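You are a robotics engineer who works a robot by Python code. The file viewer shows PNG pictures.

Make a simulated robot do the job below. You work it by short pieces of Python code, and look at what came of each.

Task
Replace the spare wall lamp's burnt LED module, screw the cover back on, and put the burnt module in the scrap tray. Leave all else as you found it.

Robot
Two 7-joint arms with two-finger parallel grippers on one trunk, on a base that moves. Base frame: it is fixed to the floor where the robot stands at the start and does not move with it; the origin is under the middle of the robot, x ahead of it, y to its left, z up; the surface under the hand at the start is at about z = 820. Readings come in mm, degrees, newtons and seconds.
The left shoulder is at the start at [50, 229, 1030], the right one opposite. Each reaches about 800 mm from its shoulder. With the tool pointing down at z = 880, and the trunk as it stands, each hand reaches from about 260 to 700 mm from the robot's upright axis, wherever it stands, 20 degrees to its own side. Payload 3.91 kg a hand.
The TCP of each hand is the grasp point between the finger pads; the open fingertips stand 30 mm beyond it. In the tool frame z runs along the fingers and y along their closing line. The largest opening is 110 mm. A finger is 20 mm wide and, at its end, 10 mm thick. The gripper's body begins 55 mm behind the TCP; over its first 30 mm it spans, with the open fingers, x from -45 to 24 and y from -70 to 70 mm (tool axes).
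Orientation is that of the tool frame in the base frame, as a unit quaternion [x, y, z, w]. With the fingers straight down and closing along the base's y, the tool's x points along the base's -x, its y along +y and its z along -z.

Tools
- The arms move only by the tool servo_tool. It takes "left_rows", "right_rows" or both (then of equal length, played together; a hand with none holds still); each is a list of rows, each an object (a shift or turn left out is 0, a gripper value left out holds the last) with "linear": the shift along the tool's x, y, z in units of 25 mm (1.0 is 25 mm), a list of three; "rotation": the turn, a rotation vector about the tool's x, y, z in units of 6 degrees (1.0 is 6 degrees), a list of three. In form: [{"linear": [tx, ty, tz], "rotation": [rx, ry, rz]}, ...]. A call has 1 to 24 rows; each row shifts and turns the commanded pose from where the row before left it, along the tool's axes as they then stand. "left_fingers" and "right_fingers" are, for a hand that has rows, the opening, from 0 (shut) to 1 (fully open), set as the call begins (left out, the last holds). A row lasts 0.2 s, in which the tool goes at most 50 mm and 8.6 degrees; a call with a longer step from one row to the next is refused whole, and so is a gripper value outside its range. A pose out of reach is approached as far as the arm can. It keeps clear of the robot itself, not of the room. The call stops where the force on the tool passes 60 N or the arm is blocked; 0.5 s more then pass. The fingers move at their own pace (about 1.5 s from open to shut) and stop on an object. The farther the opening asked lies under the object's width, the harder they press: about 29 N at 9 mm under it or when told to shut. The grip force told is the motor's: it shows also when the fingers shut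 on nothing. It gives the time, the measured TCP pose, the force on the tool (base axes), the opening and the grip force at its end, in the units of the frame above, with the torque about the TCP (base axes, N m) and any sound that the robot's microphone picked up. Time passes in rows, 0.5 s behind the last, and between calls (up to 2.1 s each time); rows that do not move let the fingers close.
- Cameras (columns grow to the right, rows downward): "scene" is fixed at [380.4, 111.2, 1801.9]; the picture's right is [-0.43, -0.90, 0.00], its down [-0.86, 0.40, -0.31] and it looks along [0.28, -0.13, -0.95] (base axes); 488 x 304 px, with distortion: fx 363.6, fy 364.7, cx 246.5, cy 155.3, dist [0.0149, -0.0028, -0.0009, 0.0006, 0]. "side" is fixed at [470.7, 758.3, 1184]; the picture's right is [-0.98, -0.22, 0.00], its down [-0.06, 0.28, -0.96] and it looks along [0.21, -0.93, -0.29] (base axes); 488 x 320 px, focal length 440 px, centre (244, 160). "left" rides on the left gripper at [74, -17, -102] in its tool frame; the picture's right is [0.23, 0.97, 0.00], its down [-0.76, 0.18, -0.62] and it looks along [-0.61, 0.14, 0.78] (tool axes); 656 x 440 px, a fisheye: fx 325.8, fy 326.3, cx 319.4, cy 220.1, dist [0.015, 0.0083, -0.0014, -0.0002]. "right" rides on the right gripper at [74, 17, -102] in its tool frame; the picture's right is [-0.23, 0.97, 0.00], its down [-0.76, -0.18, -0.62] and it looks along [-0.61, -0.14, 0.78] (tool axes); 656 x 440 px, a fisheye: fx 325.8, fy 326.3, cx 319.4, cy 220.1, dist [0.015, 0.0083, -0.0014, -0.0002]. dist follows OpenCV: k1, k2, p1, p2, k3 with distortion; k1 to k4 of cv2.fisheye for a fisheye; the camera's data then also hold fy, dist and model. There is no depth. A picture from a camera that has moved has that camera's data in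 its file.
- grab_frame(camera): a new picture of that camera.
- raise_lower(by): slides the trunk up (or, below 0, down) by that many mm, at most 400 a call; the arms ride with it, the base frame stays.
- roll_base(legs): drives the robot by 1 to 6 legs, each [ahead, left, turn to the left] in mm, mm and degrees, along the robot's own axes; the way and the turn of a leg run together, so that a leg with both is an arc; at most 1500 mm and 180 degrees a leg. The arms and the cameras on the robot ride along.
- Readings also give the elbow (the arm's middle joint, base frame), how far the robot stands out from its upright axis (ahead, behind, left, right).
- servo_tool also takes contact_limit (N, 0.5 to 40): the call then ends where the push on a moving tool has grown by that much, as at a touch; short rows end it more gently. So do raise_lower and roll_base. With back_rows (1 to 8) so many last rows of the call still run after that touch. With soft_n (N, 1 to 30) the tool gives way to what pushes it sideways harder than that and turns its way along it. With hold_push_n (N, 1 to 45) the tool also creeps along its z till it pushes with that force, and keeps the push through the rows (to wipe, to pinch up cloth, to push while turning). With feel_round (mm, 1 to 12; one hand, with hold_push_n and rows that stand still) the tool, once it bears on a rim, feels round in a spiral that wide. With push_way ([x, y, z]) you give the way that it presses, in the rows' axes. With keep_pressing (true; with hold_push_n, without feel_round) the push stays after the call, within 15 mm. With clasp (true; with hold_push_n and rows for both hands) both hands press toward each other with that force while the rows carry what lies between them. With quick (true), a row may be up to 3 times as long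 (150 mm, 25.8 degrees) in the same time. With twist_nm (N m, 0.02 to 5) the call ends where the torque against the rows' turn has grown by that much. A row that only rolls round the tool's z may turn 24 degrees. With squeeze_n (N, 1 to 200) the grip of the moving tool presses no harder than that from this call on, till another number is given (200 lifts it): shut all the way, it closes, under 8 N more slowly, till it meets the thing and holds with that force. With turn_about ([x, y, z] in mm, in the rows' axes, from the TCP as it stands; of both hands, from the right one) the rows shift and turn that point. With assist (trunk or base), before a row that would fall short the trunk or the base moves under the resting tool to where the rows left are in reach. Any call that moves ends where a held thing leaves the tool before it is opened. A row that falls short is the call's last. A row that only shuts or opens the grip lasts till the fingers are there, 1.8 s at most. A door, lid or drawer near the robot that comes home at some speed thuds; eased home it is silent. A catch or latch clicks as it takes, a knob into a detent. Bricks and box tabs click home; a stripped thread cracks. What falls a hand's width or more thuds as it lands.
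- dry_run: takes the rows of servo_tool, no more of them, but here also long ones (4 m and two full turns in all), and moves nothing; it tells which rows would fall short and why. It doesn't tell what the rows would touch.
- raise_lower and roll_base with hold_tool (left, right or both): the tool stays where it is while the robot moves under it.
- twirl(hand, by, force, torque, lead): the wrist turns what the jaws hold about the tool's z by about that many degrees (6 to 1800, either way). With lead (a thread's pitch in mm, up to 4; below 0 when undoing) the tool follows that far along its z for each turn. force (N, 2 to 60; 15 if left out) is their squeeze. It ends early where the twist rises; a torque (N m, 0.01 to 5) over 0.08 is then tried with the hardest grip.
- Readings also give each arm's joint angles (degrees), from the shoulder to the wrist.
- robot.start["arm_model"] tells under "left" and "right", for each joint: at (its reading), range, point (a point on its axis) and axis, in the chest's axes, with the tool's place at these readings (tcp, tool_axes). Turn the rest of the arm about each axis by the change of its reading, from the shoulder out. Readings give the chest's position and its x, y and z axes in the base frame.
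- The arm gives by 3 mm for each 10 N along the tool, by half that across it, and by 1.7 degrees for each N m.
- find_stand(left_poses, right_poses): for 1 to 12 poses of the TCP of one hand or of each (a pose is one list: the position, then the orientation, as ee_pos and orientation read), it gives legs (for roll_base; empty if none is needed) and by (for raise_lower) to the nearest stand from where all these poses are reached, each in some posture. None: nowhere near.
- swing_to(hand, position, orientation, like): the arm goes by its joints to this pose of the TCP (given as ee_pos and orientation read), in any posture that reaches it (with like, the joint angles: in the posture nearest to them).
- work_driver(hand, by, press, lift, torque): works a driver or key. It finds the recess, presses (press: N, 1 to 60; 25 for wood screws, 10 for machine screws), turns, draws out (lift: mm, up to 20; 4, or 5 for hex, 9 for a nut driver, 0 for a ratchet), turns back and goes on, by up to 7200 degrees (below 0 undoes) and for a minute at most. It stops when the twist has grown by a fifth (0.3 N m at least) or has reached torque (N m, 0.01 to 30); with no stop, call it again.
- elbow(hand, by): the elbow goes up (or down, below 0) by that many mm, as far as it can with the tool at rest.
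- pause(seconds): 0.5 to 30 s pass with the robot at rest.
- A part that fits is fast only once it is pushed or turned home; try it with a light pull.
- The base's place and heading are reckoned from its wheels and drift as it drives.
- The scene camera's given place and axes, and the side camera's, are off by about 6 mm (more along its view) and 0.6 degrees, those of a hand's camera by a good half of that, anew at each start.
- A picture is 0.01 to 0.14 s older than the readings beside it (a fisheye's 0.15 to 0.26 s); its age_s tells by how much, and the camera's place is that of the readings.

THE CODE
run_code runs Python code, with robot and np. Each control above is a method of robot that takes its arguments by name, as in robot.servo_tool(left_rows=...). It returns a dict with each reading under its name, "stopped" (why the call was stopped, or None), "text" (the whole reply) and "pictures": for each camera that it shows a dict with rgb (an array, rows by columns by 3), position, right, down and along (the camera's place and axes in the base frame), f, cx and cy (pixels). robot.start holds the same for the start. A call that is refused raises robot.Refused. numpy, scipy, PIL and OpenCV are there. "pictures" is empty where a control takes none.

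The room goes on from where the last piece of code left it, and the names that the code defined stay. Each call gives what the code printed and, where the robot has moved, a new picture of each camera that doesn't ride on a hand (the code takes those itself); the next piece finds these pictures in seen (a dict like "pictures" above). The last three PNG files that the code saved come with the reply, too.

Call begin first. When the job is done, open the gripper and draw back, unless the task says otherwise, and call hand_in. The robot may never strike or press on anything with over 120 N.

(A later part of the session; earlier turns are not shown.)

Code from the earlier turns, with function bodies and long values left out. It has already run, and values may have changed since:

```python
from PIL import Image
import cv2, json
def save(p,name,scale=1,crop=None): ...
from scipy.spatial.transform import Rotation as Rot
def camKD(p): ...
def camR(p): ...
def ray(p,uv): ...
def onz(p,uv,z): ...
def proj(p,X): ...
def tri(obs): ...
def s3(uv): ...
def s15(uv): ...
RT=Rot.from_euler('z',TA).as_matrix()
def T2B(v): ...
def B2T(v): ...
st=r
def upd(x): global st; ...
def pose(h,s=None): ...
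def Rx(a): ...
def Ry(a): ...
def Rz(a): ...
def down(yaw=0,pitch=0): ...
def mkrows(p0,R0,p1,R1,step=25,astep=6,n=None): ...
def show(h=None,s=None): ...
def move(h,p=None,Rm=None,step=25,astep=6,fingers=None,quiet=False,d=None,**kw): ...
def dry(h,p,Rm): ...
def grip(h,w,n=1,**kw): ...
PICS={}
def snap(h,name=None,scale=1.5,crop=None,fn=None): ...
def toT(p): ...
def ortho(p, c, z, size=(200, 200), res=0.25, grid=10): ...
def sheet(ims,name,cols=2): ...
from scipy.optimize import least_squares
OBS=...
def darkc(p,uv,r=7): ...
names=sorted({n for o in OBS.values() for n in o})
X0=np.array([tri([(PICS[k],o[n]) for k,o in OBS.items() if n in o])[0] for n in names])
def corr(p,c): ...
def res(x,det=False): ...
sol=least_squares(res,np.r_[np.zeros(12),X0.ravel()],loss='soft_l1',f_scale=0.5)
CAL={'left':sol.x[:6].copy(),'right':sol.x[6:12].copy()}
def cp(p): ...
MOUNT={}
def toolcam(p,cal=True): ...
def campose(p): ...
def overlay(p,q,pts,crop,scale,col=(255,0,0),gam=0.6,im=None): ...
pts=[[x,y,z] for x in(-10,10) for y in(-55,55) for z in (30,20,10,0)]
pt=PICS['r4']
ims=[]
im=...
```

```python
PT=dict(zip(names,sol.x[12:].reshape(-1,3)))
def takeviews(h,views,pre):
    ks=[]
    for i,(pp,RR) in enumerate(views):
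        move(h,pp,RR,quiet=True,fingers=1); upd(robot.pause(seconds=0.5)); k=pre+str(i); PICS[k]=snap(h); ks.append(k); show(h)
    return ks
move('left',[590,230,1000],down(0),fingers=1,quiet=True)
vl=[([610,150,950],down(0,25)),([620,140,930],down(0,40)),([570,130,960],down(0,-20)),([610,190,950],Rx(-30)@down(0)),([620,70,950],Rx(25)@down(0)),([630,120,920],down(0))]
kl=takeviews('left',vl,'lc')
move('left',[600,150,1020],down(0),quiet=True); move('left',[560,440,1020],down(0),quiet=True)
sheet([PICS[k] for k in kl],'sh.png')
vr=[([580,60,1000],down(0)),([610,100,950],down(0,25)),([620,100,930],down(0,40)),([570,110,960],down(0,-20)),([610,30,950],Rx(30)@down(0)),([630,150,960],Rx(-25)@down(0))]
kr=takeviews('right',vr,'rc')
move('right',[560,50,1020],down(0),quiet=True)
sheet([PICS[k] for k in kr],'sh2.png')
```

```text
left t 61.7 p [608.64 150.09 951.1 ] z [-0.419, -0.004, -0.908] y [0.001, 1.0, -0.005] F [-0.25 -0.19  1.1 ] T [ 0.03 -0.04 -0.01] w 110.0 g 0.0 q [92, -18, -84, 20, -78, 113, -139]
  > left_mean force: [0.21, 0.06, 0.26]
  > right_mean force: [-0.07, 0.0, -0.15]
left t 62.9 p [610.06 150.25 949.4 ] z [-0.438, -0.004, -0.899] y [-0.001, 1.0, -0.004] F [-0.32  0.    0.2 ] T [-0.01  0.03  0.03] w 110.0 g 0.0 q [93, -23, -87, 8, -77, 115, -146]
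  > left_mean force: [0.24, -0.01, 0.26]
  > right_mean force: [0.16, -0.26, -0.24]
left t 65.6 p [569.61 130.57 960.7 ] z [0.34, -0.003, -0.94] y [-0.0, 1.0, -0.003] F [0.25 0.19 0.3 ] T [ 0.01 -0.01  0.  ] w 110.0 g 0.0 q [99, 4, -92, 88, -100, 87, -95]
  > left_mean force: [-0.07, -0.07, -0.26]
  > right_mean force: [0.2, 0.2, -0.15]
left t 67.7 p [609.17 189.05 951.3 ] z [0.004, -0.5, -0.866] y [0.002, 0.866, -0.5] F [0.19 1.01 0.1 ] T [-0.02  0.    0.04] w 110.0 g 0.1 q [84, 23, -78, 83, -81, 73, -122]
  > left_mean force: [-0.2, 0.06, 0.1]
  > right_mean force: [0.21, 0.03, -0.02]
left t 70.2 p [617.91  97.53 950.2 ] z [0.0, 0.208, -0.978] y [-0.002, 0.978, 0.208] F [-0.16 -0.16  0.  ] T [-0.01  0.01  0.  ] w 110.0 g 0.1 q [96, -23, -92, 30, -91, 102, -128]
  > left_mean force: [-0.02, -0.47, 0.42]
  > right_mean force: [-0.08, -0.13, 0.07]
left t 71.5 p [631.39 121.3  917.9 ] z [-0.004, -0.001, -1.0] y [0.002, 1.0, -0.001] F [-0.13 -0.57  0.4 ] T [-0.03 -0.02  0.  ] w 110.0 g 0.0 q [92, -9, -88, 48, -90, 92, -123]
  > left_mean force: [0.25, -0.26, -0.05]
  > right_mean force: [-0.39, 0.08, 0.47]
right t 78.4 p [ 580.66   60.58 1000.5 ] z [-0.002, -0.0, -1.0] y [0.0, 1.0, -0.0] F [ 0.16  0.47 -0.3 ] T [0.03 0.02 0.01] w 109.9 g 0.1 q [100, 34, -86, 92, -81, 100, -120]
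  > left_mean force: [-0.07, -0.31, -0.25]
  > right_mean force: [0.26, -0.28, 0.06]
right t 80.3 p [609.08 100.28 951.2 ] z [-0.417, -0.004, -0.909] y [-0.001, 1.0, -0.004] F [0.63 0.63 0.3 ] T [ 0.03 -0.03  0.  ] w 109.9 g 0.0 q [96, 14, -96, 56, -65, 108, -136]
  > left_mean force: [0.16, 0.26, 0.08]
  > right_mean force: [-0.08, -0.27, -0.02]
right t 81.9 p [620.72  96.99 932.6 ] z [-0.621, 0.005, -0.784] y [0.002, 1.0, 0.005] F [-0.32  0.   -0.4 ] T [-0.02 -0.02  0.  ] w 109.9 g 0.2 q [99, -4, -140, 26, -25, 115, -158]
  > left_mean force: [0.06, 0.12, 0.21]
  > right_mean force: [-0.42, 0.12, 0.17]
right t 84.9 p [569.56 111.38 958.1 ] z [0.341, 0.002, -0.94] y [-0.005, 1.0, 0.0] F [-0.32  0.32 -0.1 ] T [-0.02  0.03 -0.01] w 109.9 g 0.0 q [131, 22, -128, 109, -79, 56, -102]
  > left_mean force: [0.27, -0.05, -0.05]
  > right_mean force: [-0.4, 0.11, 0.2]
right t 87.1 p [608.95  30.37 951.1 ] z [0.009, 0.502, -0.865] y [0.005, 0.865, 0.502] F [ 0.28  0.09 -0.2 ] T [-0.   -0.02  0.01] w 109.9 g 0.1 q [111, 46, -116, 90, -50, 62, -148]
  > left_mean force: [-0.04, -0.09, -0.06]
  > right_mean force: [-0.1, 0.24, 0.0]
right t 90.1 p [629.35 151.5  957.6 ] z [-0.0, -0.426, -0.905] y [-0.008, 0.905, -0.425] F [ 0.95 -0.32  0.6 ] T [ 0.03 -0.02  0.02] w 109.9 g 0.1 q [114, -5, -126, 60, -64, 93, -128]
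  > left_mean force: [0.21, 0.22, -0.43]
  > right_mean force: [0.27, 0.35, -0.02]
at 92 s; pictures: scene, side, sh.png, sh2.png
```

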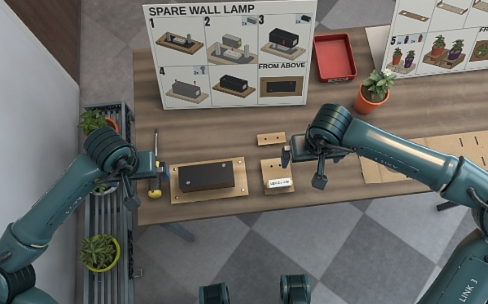

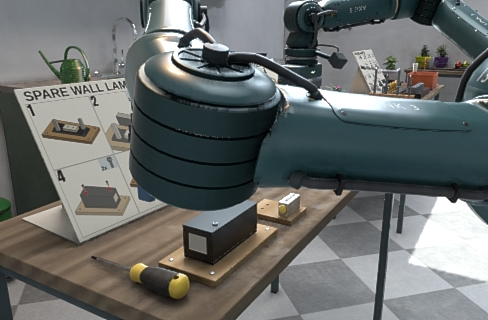

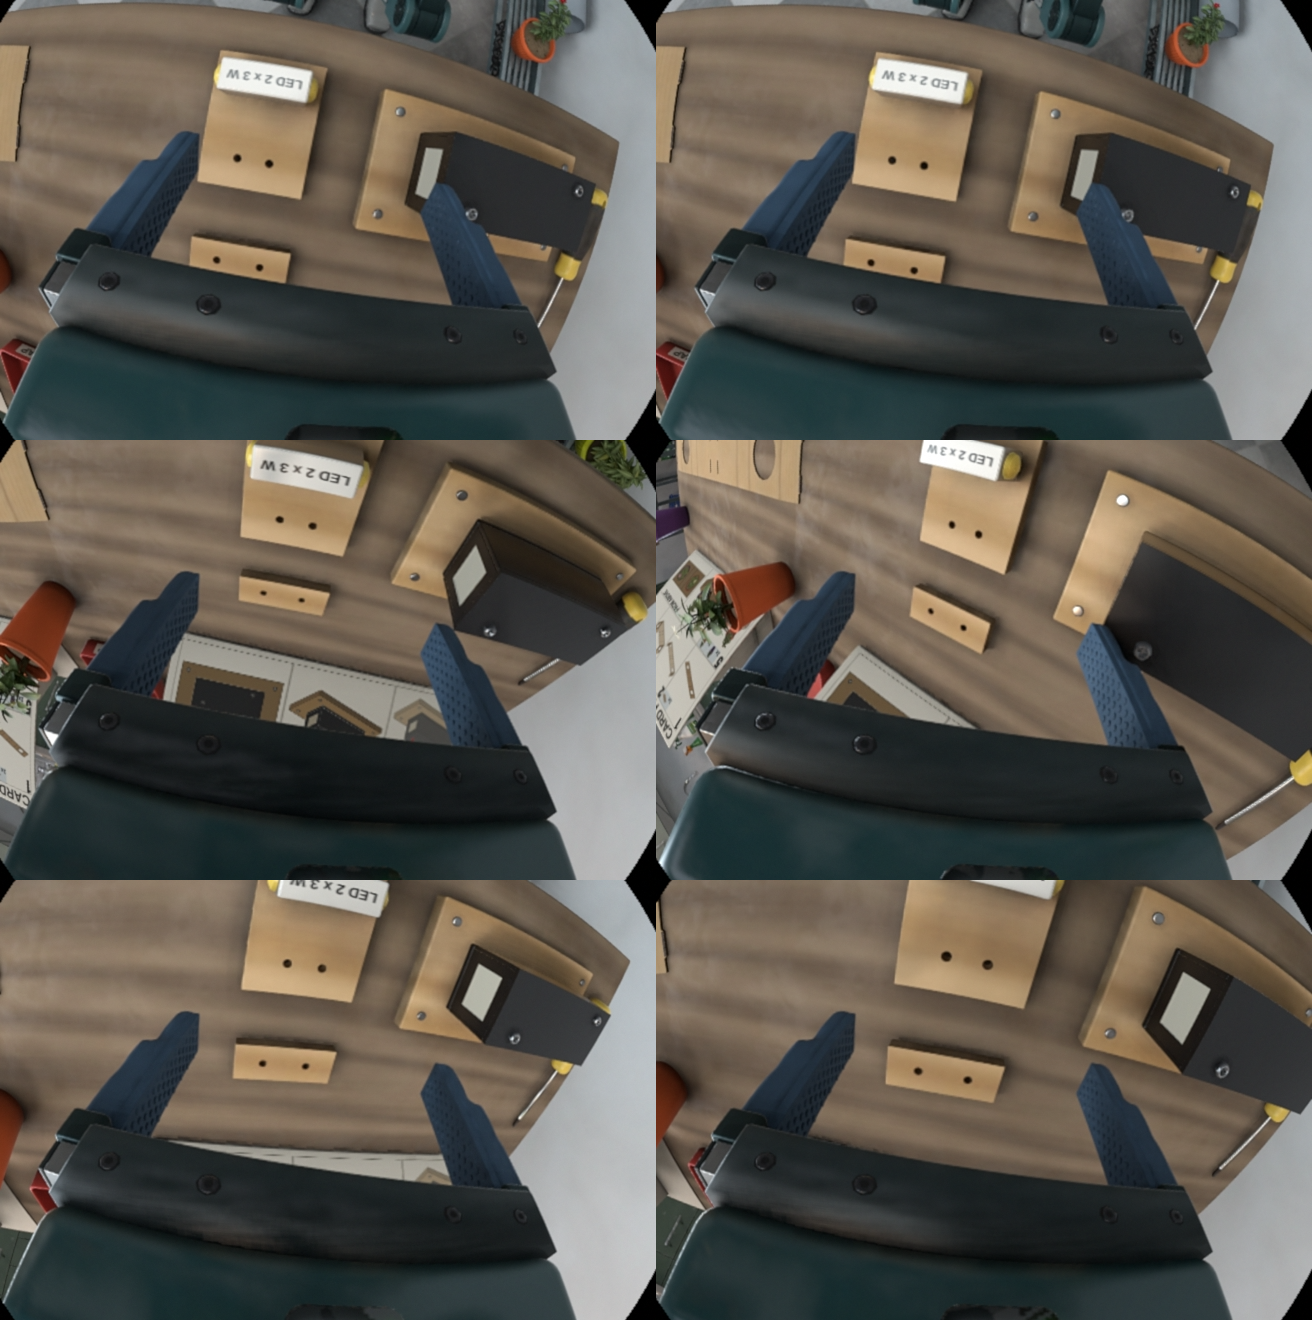

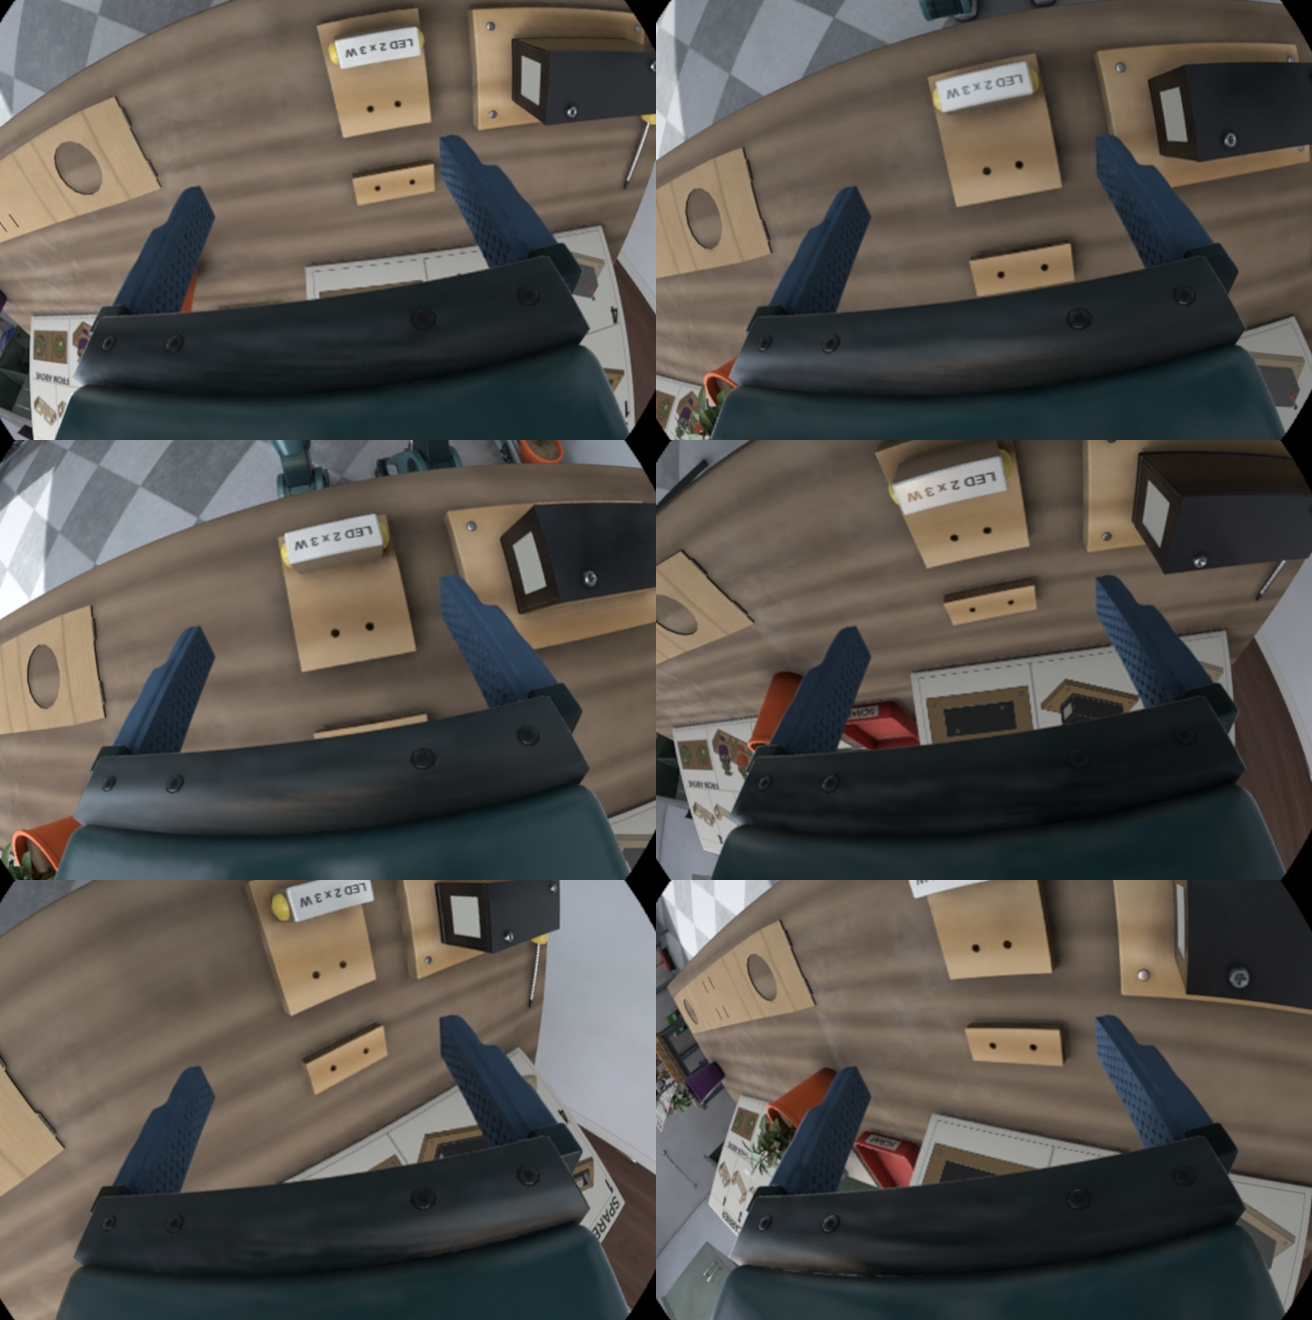

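```python
OBS.update({
'lc0':dict(h2=(237,158),h1=(269,163),b2=(216,260),b1=(259,267),sB=(472,215),sA=(579,191),wNR=(400,112),wFR=(377,214)),
'lc1':dict(h2=(236,160),h1=(268,165),b2=(215,262),b1=(258,270),sA=(578,192),wNR=(399,114),wFR=(376,216)),
'lc2':dict(h2=(279,79),h1=(312,85),b2=(263,153),b1=(301,160),sB=(490,191),sA=(605,192),wNR=(461,55),wFR=(415,136),tip=(519,243)),
'lc3':dict(h2=(295,85),h1=(322,94),b2=(274,171),b1=(307,188),sB=(487,211),wNR=(466,60),wFR=(421,170),tip=(563,387)),
'lc4':dict(h2=(287,83),h1=(322,88),b2=(262,183),b1=(305,186),sB=(515,159),sA=(598,141),wNR=(457,41),wFR=(421,136),tip=(514,245)),
'lc5':dict(h2=(290,76),h1=(332,85),b2=(262,191),b1=(311,200),sB=(566,190),wNR=(502,38),wFR=(455,153),tip=(557,294)),
'rc0':dict(h2=(370,109),h1=(398,104),b2=(377,188),b1=(412,182),sB=(572,111),wNR=(490,26),wFR=(492,114),tip=(625,189)),
'rc1':dict(h2=(331,171),h1=(363,165),b2=(345,274),b1=(388,267),sB=(574,140),wNR=(465,67)),
'rc2':dict(h2=(335,193),h1=(369,186),sB=(590,138),wNR=(471,86)),
'rc3':dict(h2=(298,98),h1=(331,90),b2=(316,170),b1=(354,162),sB=(544,122),wFR=(450,96),tip=(601,160)),
'rc4':dict(h2=(316,95),h1=(343,84),b2=(333,188),b1=(366,171),sB=(509,56),wFR=(428,80),tip=(531,127)),
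'rc5':dict(h2=(320,68),h1=(351,64),b2=(336,165),b1=(377,167),sB=(583,97),wFR=(488,95))})
for k in kl+kr:
    for n in OBS[k]:
        if n[0] in 'hb': OBS[k][n]=darkc(PICS[k],OBS[k][n])
FT={'left':[((1,-55),(198.4,133.3)),((-1,-55),(197.3,171.7)),((1,55),(435.3,182.5)),((-1,55),(420.2,212.5))],
    'right':[((1,-55),(199.5,185.3)),((-1,-55),(214.7,216.5)),((1,55),(439.2,136.7)),((-1,55),(440.5,175.3))]}
KS=list(OBS)
def corr2(p,c):
    q=corr(p,c[:6]); q['f']=p['f']*(1+c[6]/100); q['fy']=p['fy']*(1+c[6]/100); q['cx']=p['cx']+c[7]; q['cy']=p['cy']+c[8]; return q
def res2(x,det=False,wi=1):
    C={'left':x[:9],'right':x[9:18]}; hw,zt=x[18:20]; X=x[20:20+3*len(names)].reshape(-1,3); V=x[20+3*len(names):].reshape(-1,6); out=[]
    for k,v in zip(KS,V):
        o=OBS[k]; q=corr(corr2(PICS[k],C[PICS[k]['hand']]),v)
        uv=np.atleast_2d(proj(q,X[[names.index(n) for n in o]]))
        e=[(u-o[n])/(0.12 if n[0] in 'hb' else 0.5 if n!='tip' else 1.0) for u,n in zip(uv,o)]
        if det: print(k,v,np.abs(e).max().round(1))
        out+=list(np.ravel(e))+list(v[:3]/0.5)+list(v[3:]/0.1)
    for h in FT:
        q=corr2(toolcam(PICS[h[0]+'0'],False),C[h])
        e=[(proj(q,[a[0]*hw,a[1],zt])-b)/0.5 for a,b in FT[h]]
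        if det: print(h,np.round(e,1).tolist())
        c=C[h]; out+=list(np.ravel(e))+list(c[:3]/3)+list(c[3:6]/0.35)+list(c[6:9]/np.array([0.5,2,2])*wi)
    return np.array(out)
for wi in (1,100):
    s2=least_squares(res2,np.r_[np.zeros(18),10,25,X0.ravel(),np.zeros(6*len(KS))],loss='soft_l1',f_scale=2,kwargs=dict(wi=wi))
    print(s2.cost,s2.x[:9],s2.x[9:18],s2.x[18:20]); print('sd',np.sqrt(np.diag(np.linalg.inv(s2.jac.T@s2.jac)))[:23])
    for n,a in zip(names,s2.x[20:20+3*len(names)].reshape(-1,3)): print(n,a)
_=res2(s2.x,True)
```

```text
115.42544161831204 [ 1.17 -1.15  3.27 -0.   -0.13  0.01 -0.01  0.14  0.44] [ 1.33 -2.18  4.83  0.04  0.   -0.26  0.23  1.1   1.43] [ 9.63 27.6 ]
sd [0.28 0.49 0.63 0.15 0.18 0.07 0.2  1.18 0.9  0.28 0.5  0.64 0.16 0.19 0.07 0.21 1.21 1.03 0.11 0.62 0.35 0.24 0.6 ]
b1 [685.57 128.3  830.12]
b2 [685.77  93.42 830.09]
h1 [603.72 122.27 831.29]
h2 [603.93  98.35 831.26]
sA [565.86 347.38 894.72]
sB [602.7  252.05 894.44]
tip [751.99 438.46 825.65]
wFL [622.46 390.03 836.18]
wFR [624.96 209.93 834.42]
wNL [544.02 388.9  834.52]
wNR [545.38 209.5  834.58]
117.42163403736048 [ 1.14 -1.29  3.18  0.03 -0.14  0.01 -0.   -0.    0.  ] [ 1.23 -2.49  5.34  0.21 -0.15 -0.29  0.    0.    0.  ] [ 9.63 27.69]
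sd [0.25 0.45 0.5  0.09 0.08 0.07 0.   0.02 0.02 0.24 0.45 0.49 0.09 0.08 0.06 0.   0.02 0.02 0.11 0.62 0.35 0.23 0.59]
b1 [685.63 128.35 830.14]
b2 [685.85  93.45 830.12]
h1 [603.74 122.28 831.26]
h2 [603.97  98.36 831.24]
sA [565.84 347.42 894.8 ]
sB [602.69 252.09 894.44]
tip [751.85 438.46 826.08]
wFL [622.48 390.05 836.24]
wFR [624.97 209.99 834.45]
wNL [544.02 388.97 834.73]
wNR [545.39 209.56 834.55]
r0 [ 0.07  0.47 -0.04 -0.06 -0.01  0.02] 1.3
r1 [-0.46  0.22 -0.48 -0.01 -0.06 -0.06] 0.8
r2 [-0.61 -0.19 -0.58  0.08 -0.14  0.09] 2.1
r3 [ 0.58 -0.45  0.45  0.01  0.05  0.11] 1.4
r4 [-0.58  0.19 -0.03  0.03  0.   -0.11] 0.9
r5 [ 0.11 -0.29  0.12  0.07  0.    0.05] 1.1
l0 [ 0.47  0.78  0.12 -0.05  0.08 -0.02] 0.9
l1 [-0.17 -0.72  0.96  0.02  0.03 -0.01] 1.3
l2 [ 0.11 -0.13  0.37 -0.    0.02 -0.12] 2.2
l3 [ 0.05 -0.37 -0.44  0.08  0.   -0.03] 1.7
l4 [ 0.05 -0.33 -1.2   0.09 -0.04 -0.06] 1.5
l5 [ 0.02 -0.12 -0.4   0.02 -0.03  0.04] 1.5
l6 [-0.18  0.15 -0.06 -0.03 -0.02 -0.01] 0.6
lc0 [-0.03 -0.47 -0.23  0.02 -0.01 -0.07] 2.0
lc1 [-0.26 -0.28 -0.69  0.03 -0.03  0.01] 0.9
lc2 [ 0.62 -0.25 -0.4  -0.02  0.04  0.11] 1.8
lc3 [ 0.78 -0.53  0.41  0.16  0.21  0.1 ] 2.2
lc4 [ 0.48 -0.22  1.49 -0.01  0.01 -0.01] 1.2
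lc5 [ 0.33 -0.97 -0.76  0.06  0.02  0.06] 2.4
rc0 [ 0.16 -0.68  0.23  0.13 -0.04 -0.01] 1.5
rc1 [-0.17  0.17 -0.66 -0.1  -0.01 -0.03] 1.1
rc2 [ 0.16  1.28 -0.09 -0.13  0.03  0.03] 0.5
rc3 [ 0.02 -0.13  0.37 -0.02  0.01 -0.01] 0.9
rc4 [ 1.03  0.4  -0.07 -0.06  0.1   0.01] 1.2
rc5 [-0.28  1.12  0.6  -0.07  0.01 -0.07] 2.1
left [[0.1, 1.8], [-0.0, -0.3], [-0.8, 0.2], [-1.7, 3.0]]
right [[-0.2, -0.6], [1.1, 0.3], [-0.2, -0.0], [-0.3, -1.2]]
at 92 s; pictures: none, as the robot has not moved
```

```python
CAL={'left':s2.x[:6].copy(),'right':s2.x[9:15].copy()}
PT=dict(zip(names,s2.x[20:20+3*len(names)].reshape(-1,3)))
a=ortho(cp(PICS['l5']),(650,440),836,(240,100),0.25); b=ortho(cp(PICS['l6']),(650,440),836,(240,100),0.25); c=ortho(cp(PICS['l0']),(650,440),836,(240,100),0.25)
sheet([a,b,c],'sh.png',3)
save(PICS['l5'],'a.png',5,(260,70,400,290))
a=ortho(cp(PICS['r5']),(585,300),892,(100,180),0.2); b=ortho(cp(PICS['l0']),(585,300),892,(100,180),0.2)
sheet([a,b],'sh2.png',1)
```

```text
at 92 s; pictures: sh.png, a.png, sh2.png
```

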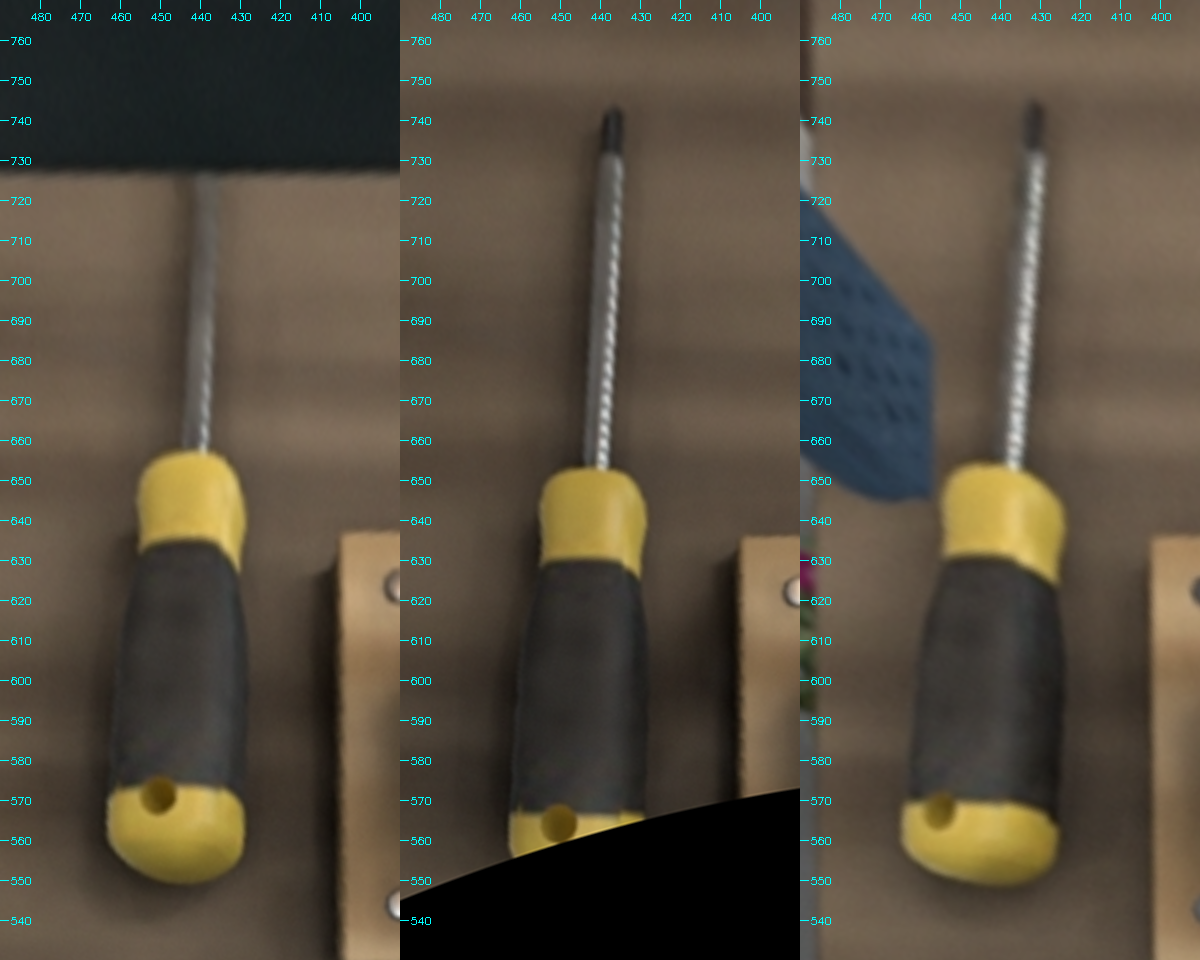

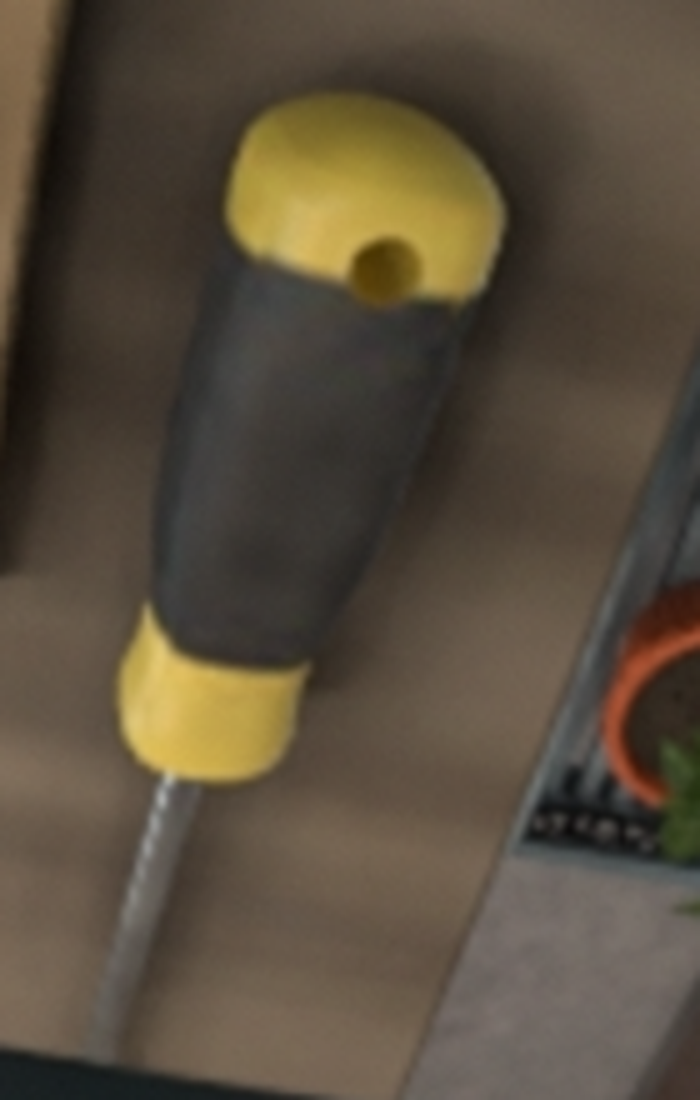

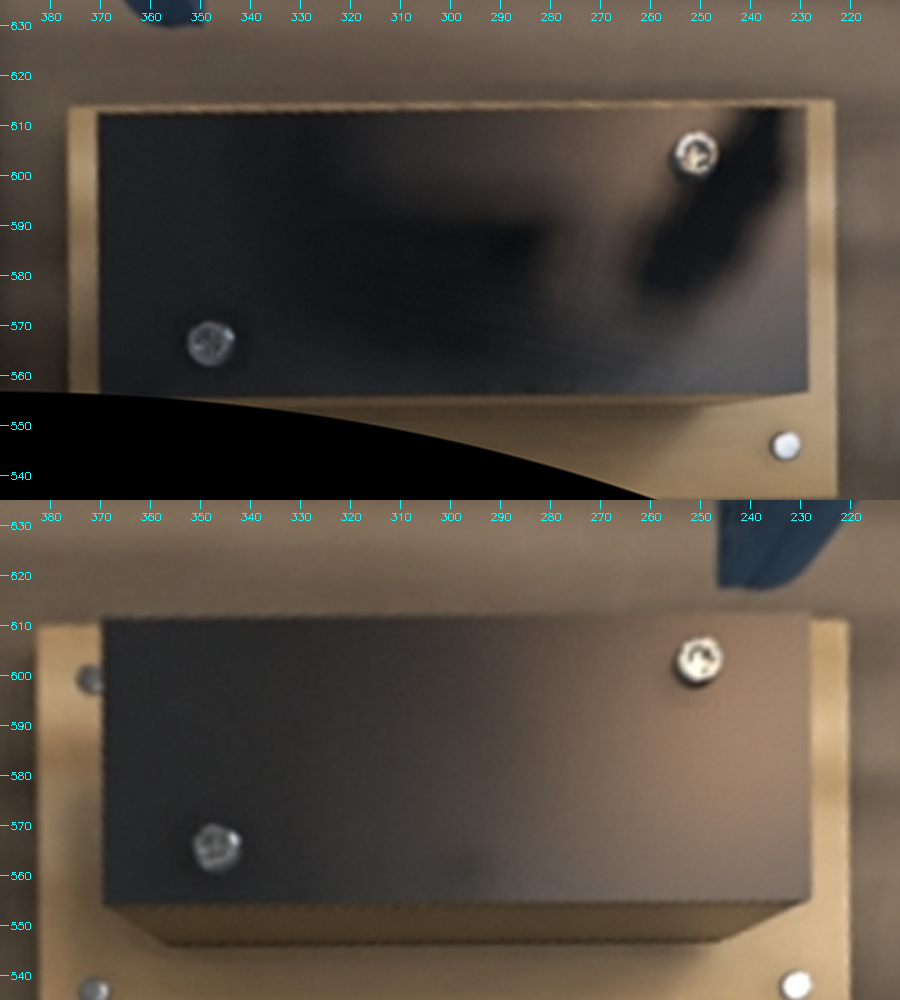

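```python
a=ortho(cp(PICS['l5']),(520,440),820,(120,160),0.25); b=ortho(cp(PICS['a1']),(520,440),820,(120,160),0.25)
sheet([a,b],'sh.png',2)
def frame(z,x):
    z=np.array(z,float); z/=np.linalg.norm(z); x=np.array(x,float); x-=z*(x@z); x/=np.linalg.norm(x); return np.c_[x,np.cross(z,x),z]
dax=np.array([201,-8.1,-12.]); dax/=np.linalg.norm(dax)
for xx in ([0,0,-1],[0,0,1]):
    Rh=frame(dax,xx); dry('left',[535,446,836],Rh)
    q=Rot.from_matrix(RT@Rh).as_quat()
    print(robot.find_stand(left_poses=[list(T2B([535,446,836]))+list(q),list(T2B([455,449,841]))+list(q)])['text'])
show()
print(st['text'])
```

```text
left hand would fall short: row 9, 10, 11, 12 (row 9: joint 5 at its end (1 is at the shoulder); short by 16.0 mm and 7.0 degrees; another posture of the arm reaches the last pose; with assist the robot looks for a place from which the rows are in reach)
legs: []
by: 0.0
every row is in reach
legs: []
by: 0.0
left t 91.7 p [ 557.91  442.   1016.6 ] z [-0.002, 0.002, -1.0] y [0.002, 1.0, 0.002] F [ 0.89 -0.44 -0.4 ] T [ 0.   -0.01  0.02] w 110.0 g 0.1 q [100, 50, -82, 99, -81, 105, -130]
right t 91.7 p [ 559.56   49.56 1020.5 ] z [0.0, -0.002, -1.0] y [0.002, 1.0, -0.002] F [-0.19  0.25  0.3 ] T [ 0.    0.   -0.01] w 109.9 g 0.1 q [128, 32, -119, 97, -59, 81, -126]
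  > right joints allow a turn about the tool's z of: [310.0, -50.0]
time: 91.7
left_ee_pos: [668.9, 243.3, 1016.6]
left_orientation: [0.161, 0.987, 0.001, -0.001]
left_force: [0.7, -0.7, -0.4]
left_torque: [0.0, -0.01, 0.02]
left_width: 110.0
left_gripper_force: 0.1
left_joint angles: [100.1, 49.7, -81.6, 98.7, -80.9, 104.9, -129.5]
left_elbow: [548.2, 501.7, 1130.0]
right_ee_pos: [546.6, -129.6, 1020.5]
right_orientation: [0.161, 0.987, -0.001, 0.0]
right_force: [-0.1, 0.3, 0.3]
right_torque: [0.0, 0.0, -0.01]
right_width: 109.9
right_gripper_force: 0.1
right_joint angles: [128.4, 32.1, -119.4, 96.6, -58.9, 80.9, -126.2]
right_elbow: [296.5, -285.5, 1249.4]
right joints allow a turn about the tool's z of: [310.0, -50.0]
trunk travel left (down, up): [-307.0, 196.0]
robot x, y, heading: [153.8, 160.2, -18.2]
stands out: [509.0, 295.0, 519.0, 451.0]
chest position: [157.0, 157.3, 1087.0]
chest axes: [[0.9495, -0.3139, -0.0002], [0.3139, 0.9495, -0.0003], [0.0003, 0.0002, 1.0]]
at 92 s; pictures: scene, side, sh.png
```

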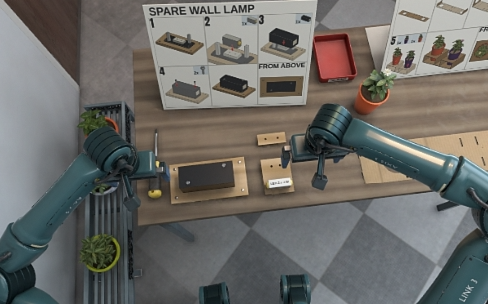

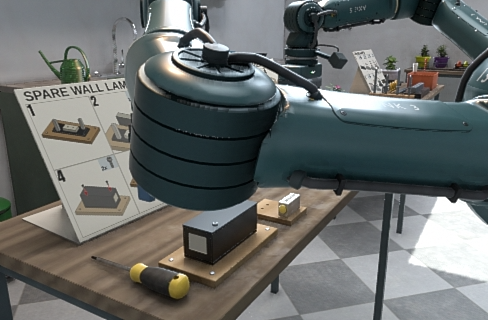

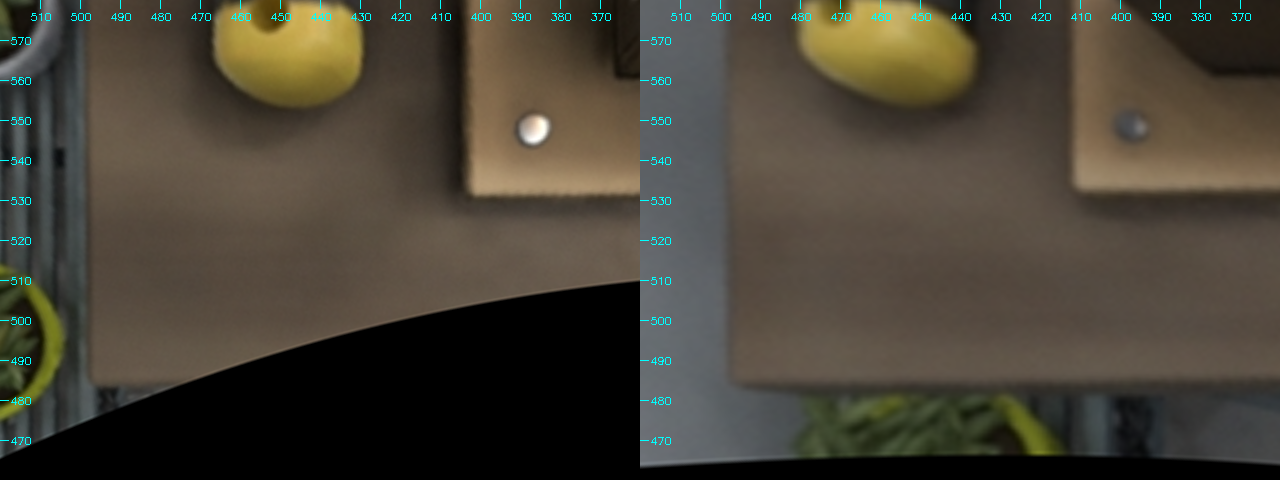

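```python
move('left',[598,444.5,910],down(-2.3),fingers=50/110)
move('left',[598,444.5,875],down(-2.3),step=10)
p=snap('left','g1',2,(150,0,500,300))
move('left',[598,444.5,854],down(-2.3),step=5,contact_limit=5)
p=snap('left','g2',2,(150,0,500,300))
```

```text
left t 93.3 p [598.73 443.46 911.8 ] z [0.004, -0.001, -1.0] y [0.041, 0.999, -0.001] F [ 0.51  0.7  -0.7 ] T [-0.01 -0.01  0.02] w 50.5 g 0.0 q [89, 47, -86, 93, -91, 93, -137]
  > left joints allow a turn about the tool's z of: [30.0, -310.0]
left t 94.5 p [598.38 443.24 875.9 ] z [0.002, 0.002, -1.0] y [0.037, 0.999, 0.002] F [ 0.25 -0.13  0.9 ] T [-0.    0.01 -0.01] w 50.5 g 0.0 q [85, 48, -87, 93, -93, 89, -137]
  > left joints allow a turn about the tool's z of: [30.0, -310.0]
left t 95.9 p [598.1  445.04 854.2 ] z [0.002, 0.002, -1.0] y [0.037, 0.999, 0.002] F [0.6  0.73 0.7 ] T [ 0.03 -0.01 -0.01] w 50.5 g 0.2 q [83, 47, -88, 92, -95, 87, -137]
  > left joints allow a turn about the tool's z of: [30.0, -310.0]
at 96 s; pictures: scene, side, g1.png, g2.png
```

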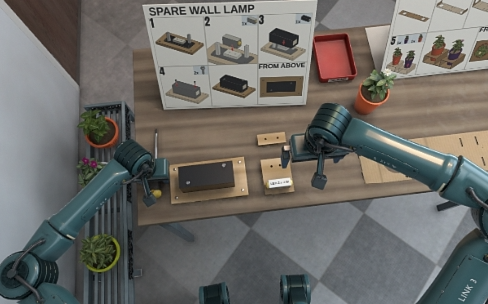

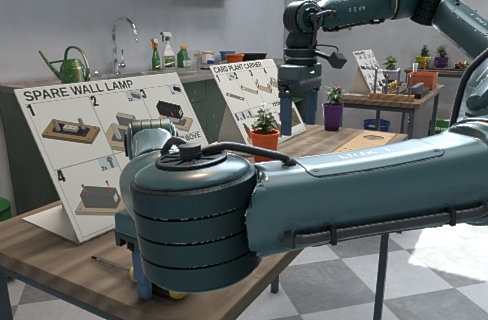

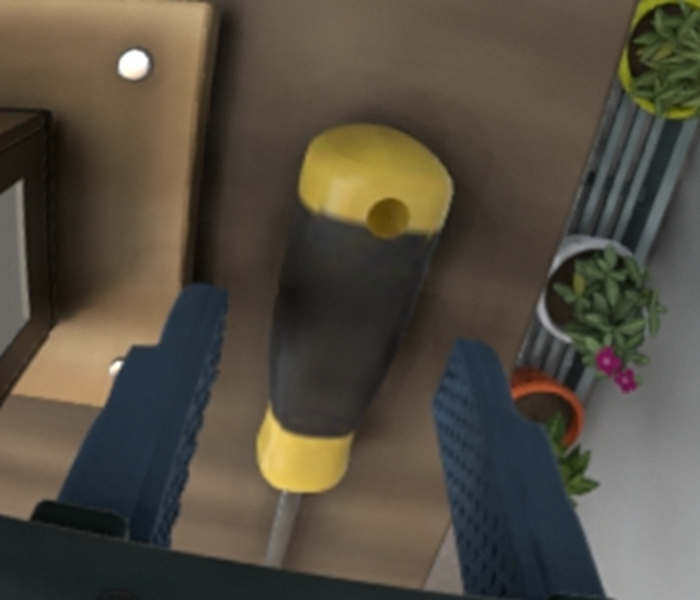

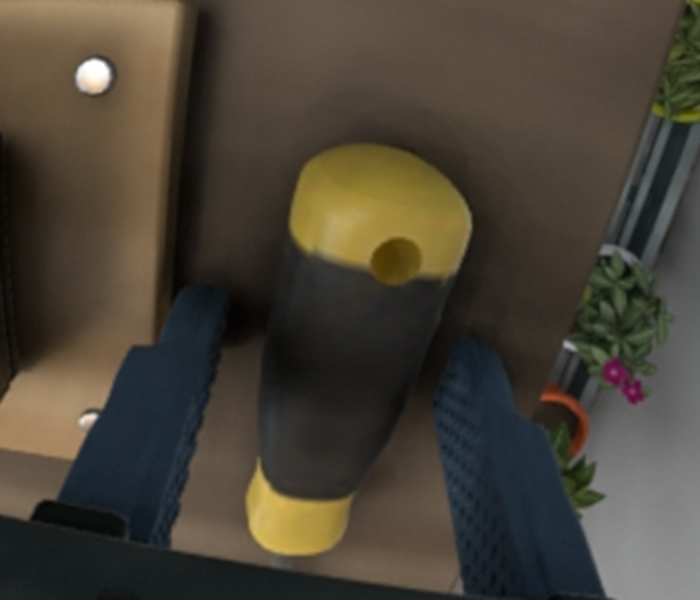

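```python
grip('left',0,n=5,squeeze_n=20)
p=snap('left','g1',2,(150,0,500,300))
move('left',d=[0,0,6],step=3)
p=snap('left','g2',2,(150,0,500,300))
```

```text
left t 97.7 p [598.23 444.66 854.1 ] z [-0.006, -0.001, -1.0] y [0.037, 0.999, -0.001] F [ 0.32 -0.   -1.6 ] T [0.02 0.01 0.01] w 32.6 g 19.1 q [83, 47, -88, 92, -94, 87, -137]
  > left_mean force: [-0.01, -0.13, 0.17]
  > right_mean force: [-0.11, -0.17, 0.08]
  > left joints allow a turn about the tool's z of: [30.0, -310.0]
left t 98.4 p [598.01 445.33 857.9 ] z [-0.008, -0.001, -1.0] y [0.037, 0.999, -0.001] F [ 0.06  0.44 -1.4 ] T [-0.02  0.03 -0.04] w 32.6 g 19.2 q [84, 47, -88, 92, -94, 88, -137]
  > left joints allow a turn about the tool's z of: [30.0, -310.0]
at 98 s; pictures: scene, side, g1.png, g2.png
```

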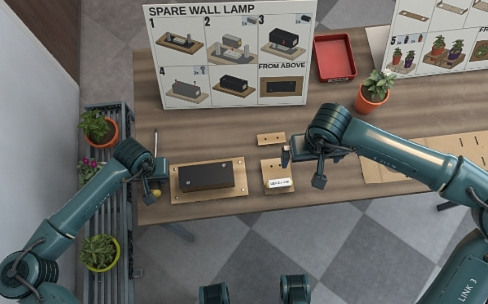

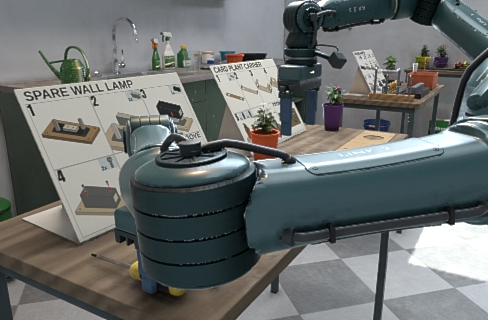

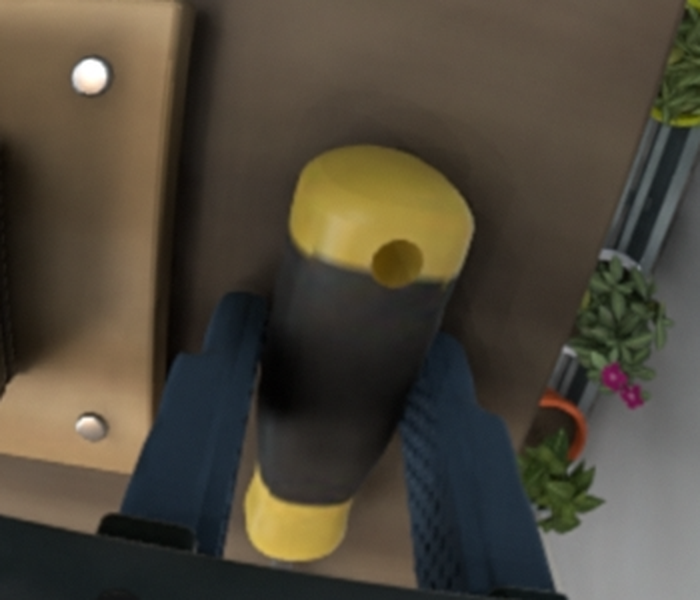

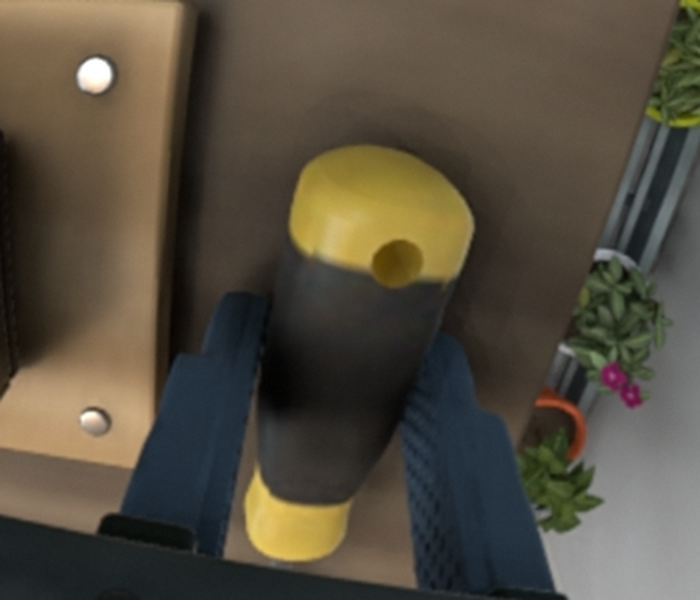

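```python
move('left',d=[0,0,4],step=3,quiet=True)
move('left',[535,446,862],down(0),step=10)
move('left',[535,446,852],down(0),step=1.5,contact_limit=2.5)
grip('left',38,n=3)
p=snap('left','g1',2,(150,0,500,300))
upd(robot.pause(seconds=1.5))
grip('left',50,n=3)
upd(robot.pause(seconds=1.5))
p=snap('left','g2',2,(150,0,500,300))
```

```text
left t 101.0 p [534.51 445.81 861.1 ] z [0.01, -0.0, -1.0] y [0.006, 1.0, -0.0] F [1.36 0.35 2.7 ] T [-0.04 -0.07 -0.02] w 31.6 g 15.7 q [85, 56, -90, 109, -95, 87, -127]
  > left joints allow a turn about the tool's z of: [40.0, -300.0]
left t 102.0 p [534.32 445.75 861.1 ] z [0.006, 0.001, -1.0] y [0.004, 1.0, 0.001] F [-0.22 -0.28  1.1 ] T [0.01 0.01 0.02] w 31.6 g 15.0 q [85, 56, -90, 109, -94, 87, -127]
STOPPED stopped in row 2 (left hand): the force on the tool changed by as much as was asked; the commanded pose now lies on the row's line, as far along as the tool got
  > left joints allow a turn about the tool's z of: [40.0, -300.0]
  > stopped in row 2 (left hand): the force on the tool changed by as much as was asked; the commanded pose now lies on the row's line, as far along as the tool got
left t 102.9 p [534.19 445.18 861.  ] z [0.004, -0.001, -1.0] y [0.0, 1.0, -0.001] F [ 0.32 -0.    0.3 ] T [-0.01 -0.    0.  ] w 37.4 g 0.0 q [85, 56, -90, 109, -94, 87, -127]
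  > left_mean force: [0.06, 0.27, 0.03]
  > right_mean force: [-0.05, 0.32, -0.11]
  > left joints allow a turn about the tool's z of: [40.0, -300.0]
left t 105.4 p [534.19 445.18 861.1 ] z [0.006, -0.001, -1.0] y [0.0, 1.0, -0.001] F [-0.13 -0.25  0.2 ] T [0.07 0.03 0.02] w 50.2 g 0.0 q [85, 56, -90, 109, -94, 87, -127]
  > left_mean force: [-0.26, -0.26, 0.06]
  > right_mean force: [-0.3, 0.39, -0.04]
  > left joints allow a turn about the tool's z of: [40.0, -300.0]
at 107 s; pictures: scene, side, g1.png, g2.png
```

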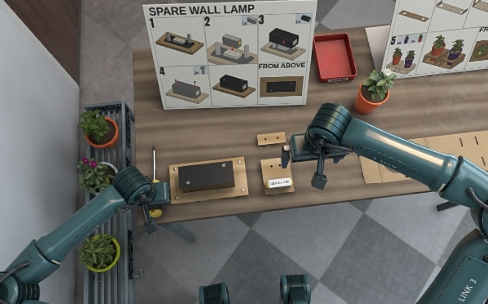

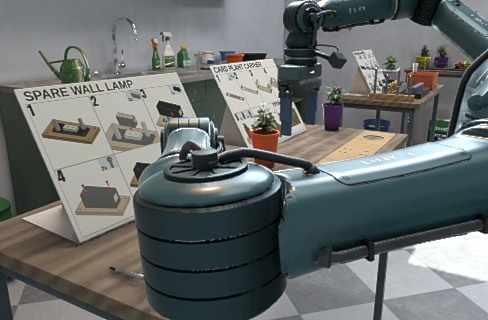

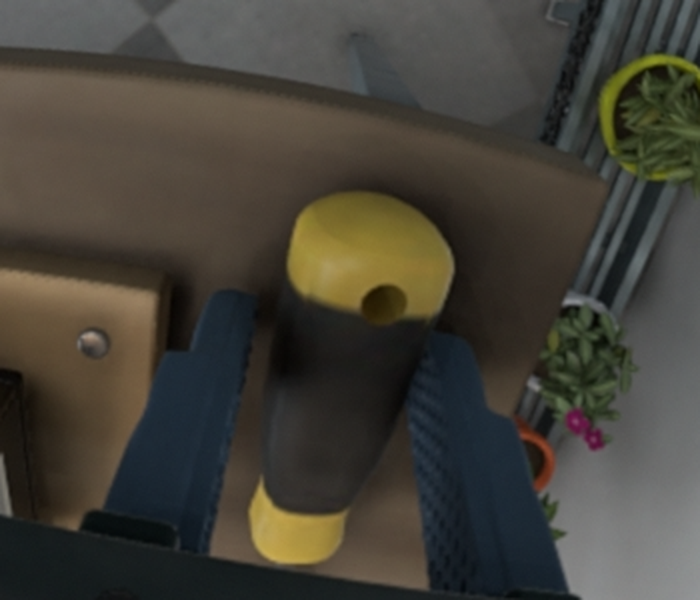

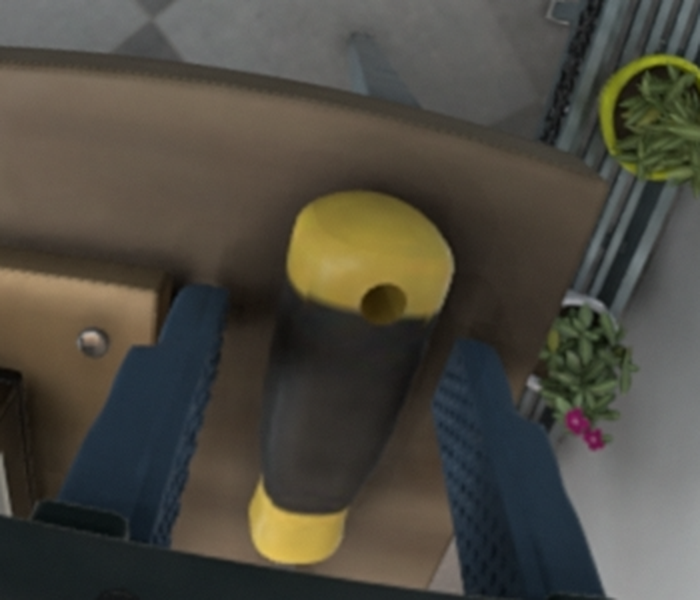

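```python
move('left',d=[0,0,50],step=10,quiet=True)
move('left',[545,446,930],down(0),fingers=1); upd(robot.pause(seconds=1)); p1=snap('left','d1')
move('left',[545,400,960],down(0)); upd(robot.pause(seconds=0.5)); p2=snap('left','d2')
move('left',[560,500,950],down(0)); upd(robot.pause(seconds=0.5)); p3=snap('left','d3')
sheet([ortho(cp(p),(590,440),836,(240,100),0.25) for p in (p1,p2,p3)],'sh.png',3)
```

```text
left t 109.3 p [545.76 445.55 929.3 ] z [-0.004, -0.001, -1.0] y [-0.002, 1.0, -0.001] F [ 0.16 -0.47 -0.4 ] T [0.02 0.02 0.  ] w 109.6 g 0.1 q [91, 54, -85, 106, -88, 96, -128]
  > left joints allow a turn about the tool's z of: [40.0, -300.0]
left t 111.3 p [545.48 398.24 960.1 ] z [0.002, 0.002, -1.0] y [-0.002, 1.0, 0.002] F [-0.35 -0.54 -0.2 ] T [-0.01  0.04 -0.02] w 109.6 g 0.1 q [94, 47, -83, 105, -85, 99, -121]
  > left joints allow a turn about the tool's z of: [50.0, -290.0]
left t 113.1 p [559.62 503.06 950.5 ] z [0.002, 0.0, -1.0] y [-0.002, 1.0, 0.0] F [ 0.35 -0.41  0.1 ] T [ 0.02 -0.    0.  ] w 109.6 g 0.1 q [92, 59, -83, 101, -88, 98, -138]
  > left joints allow a turn about the tool's z of: [30.0, -310.0]
at 114 s; pictures: scene, side, d2.png, d3.png, sh.png
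```

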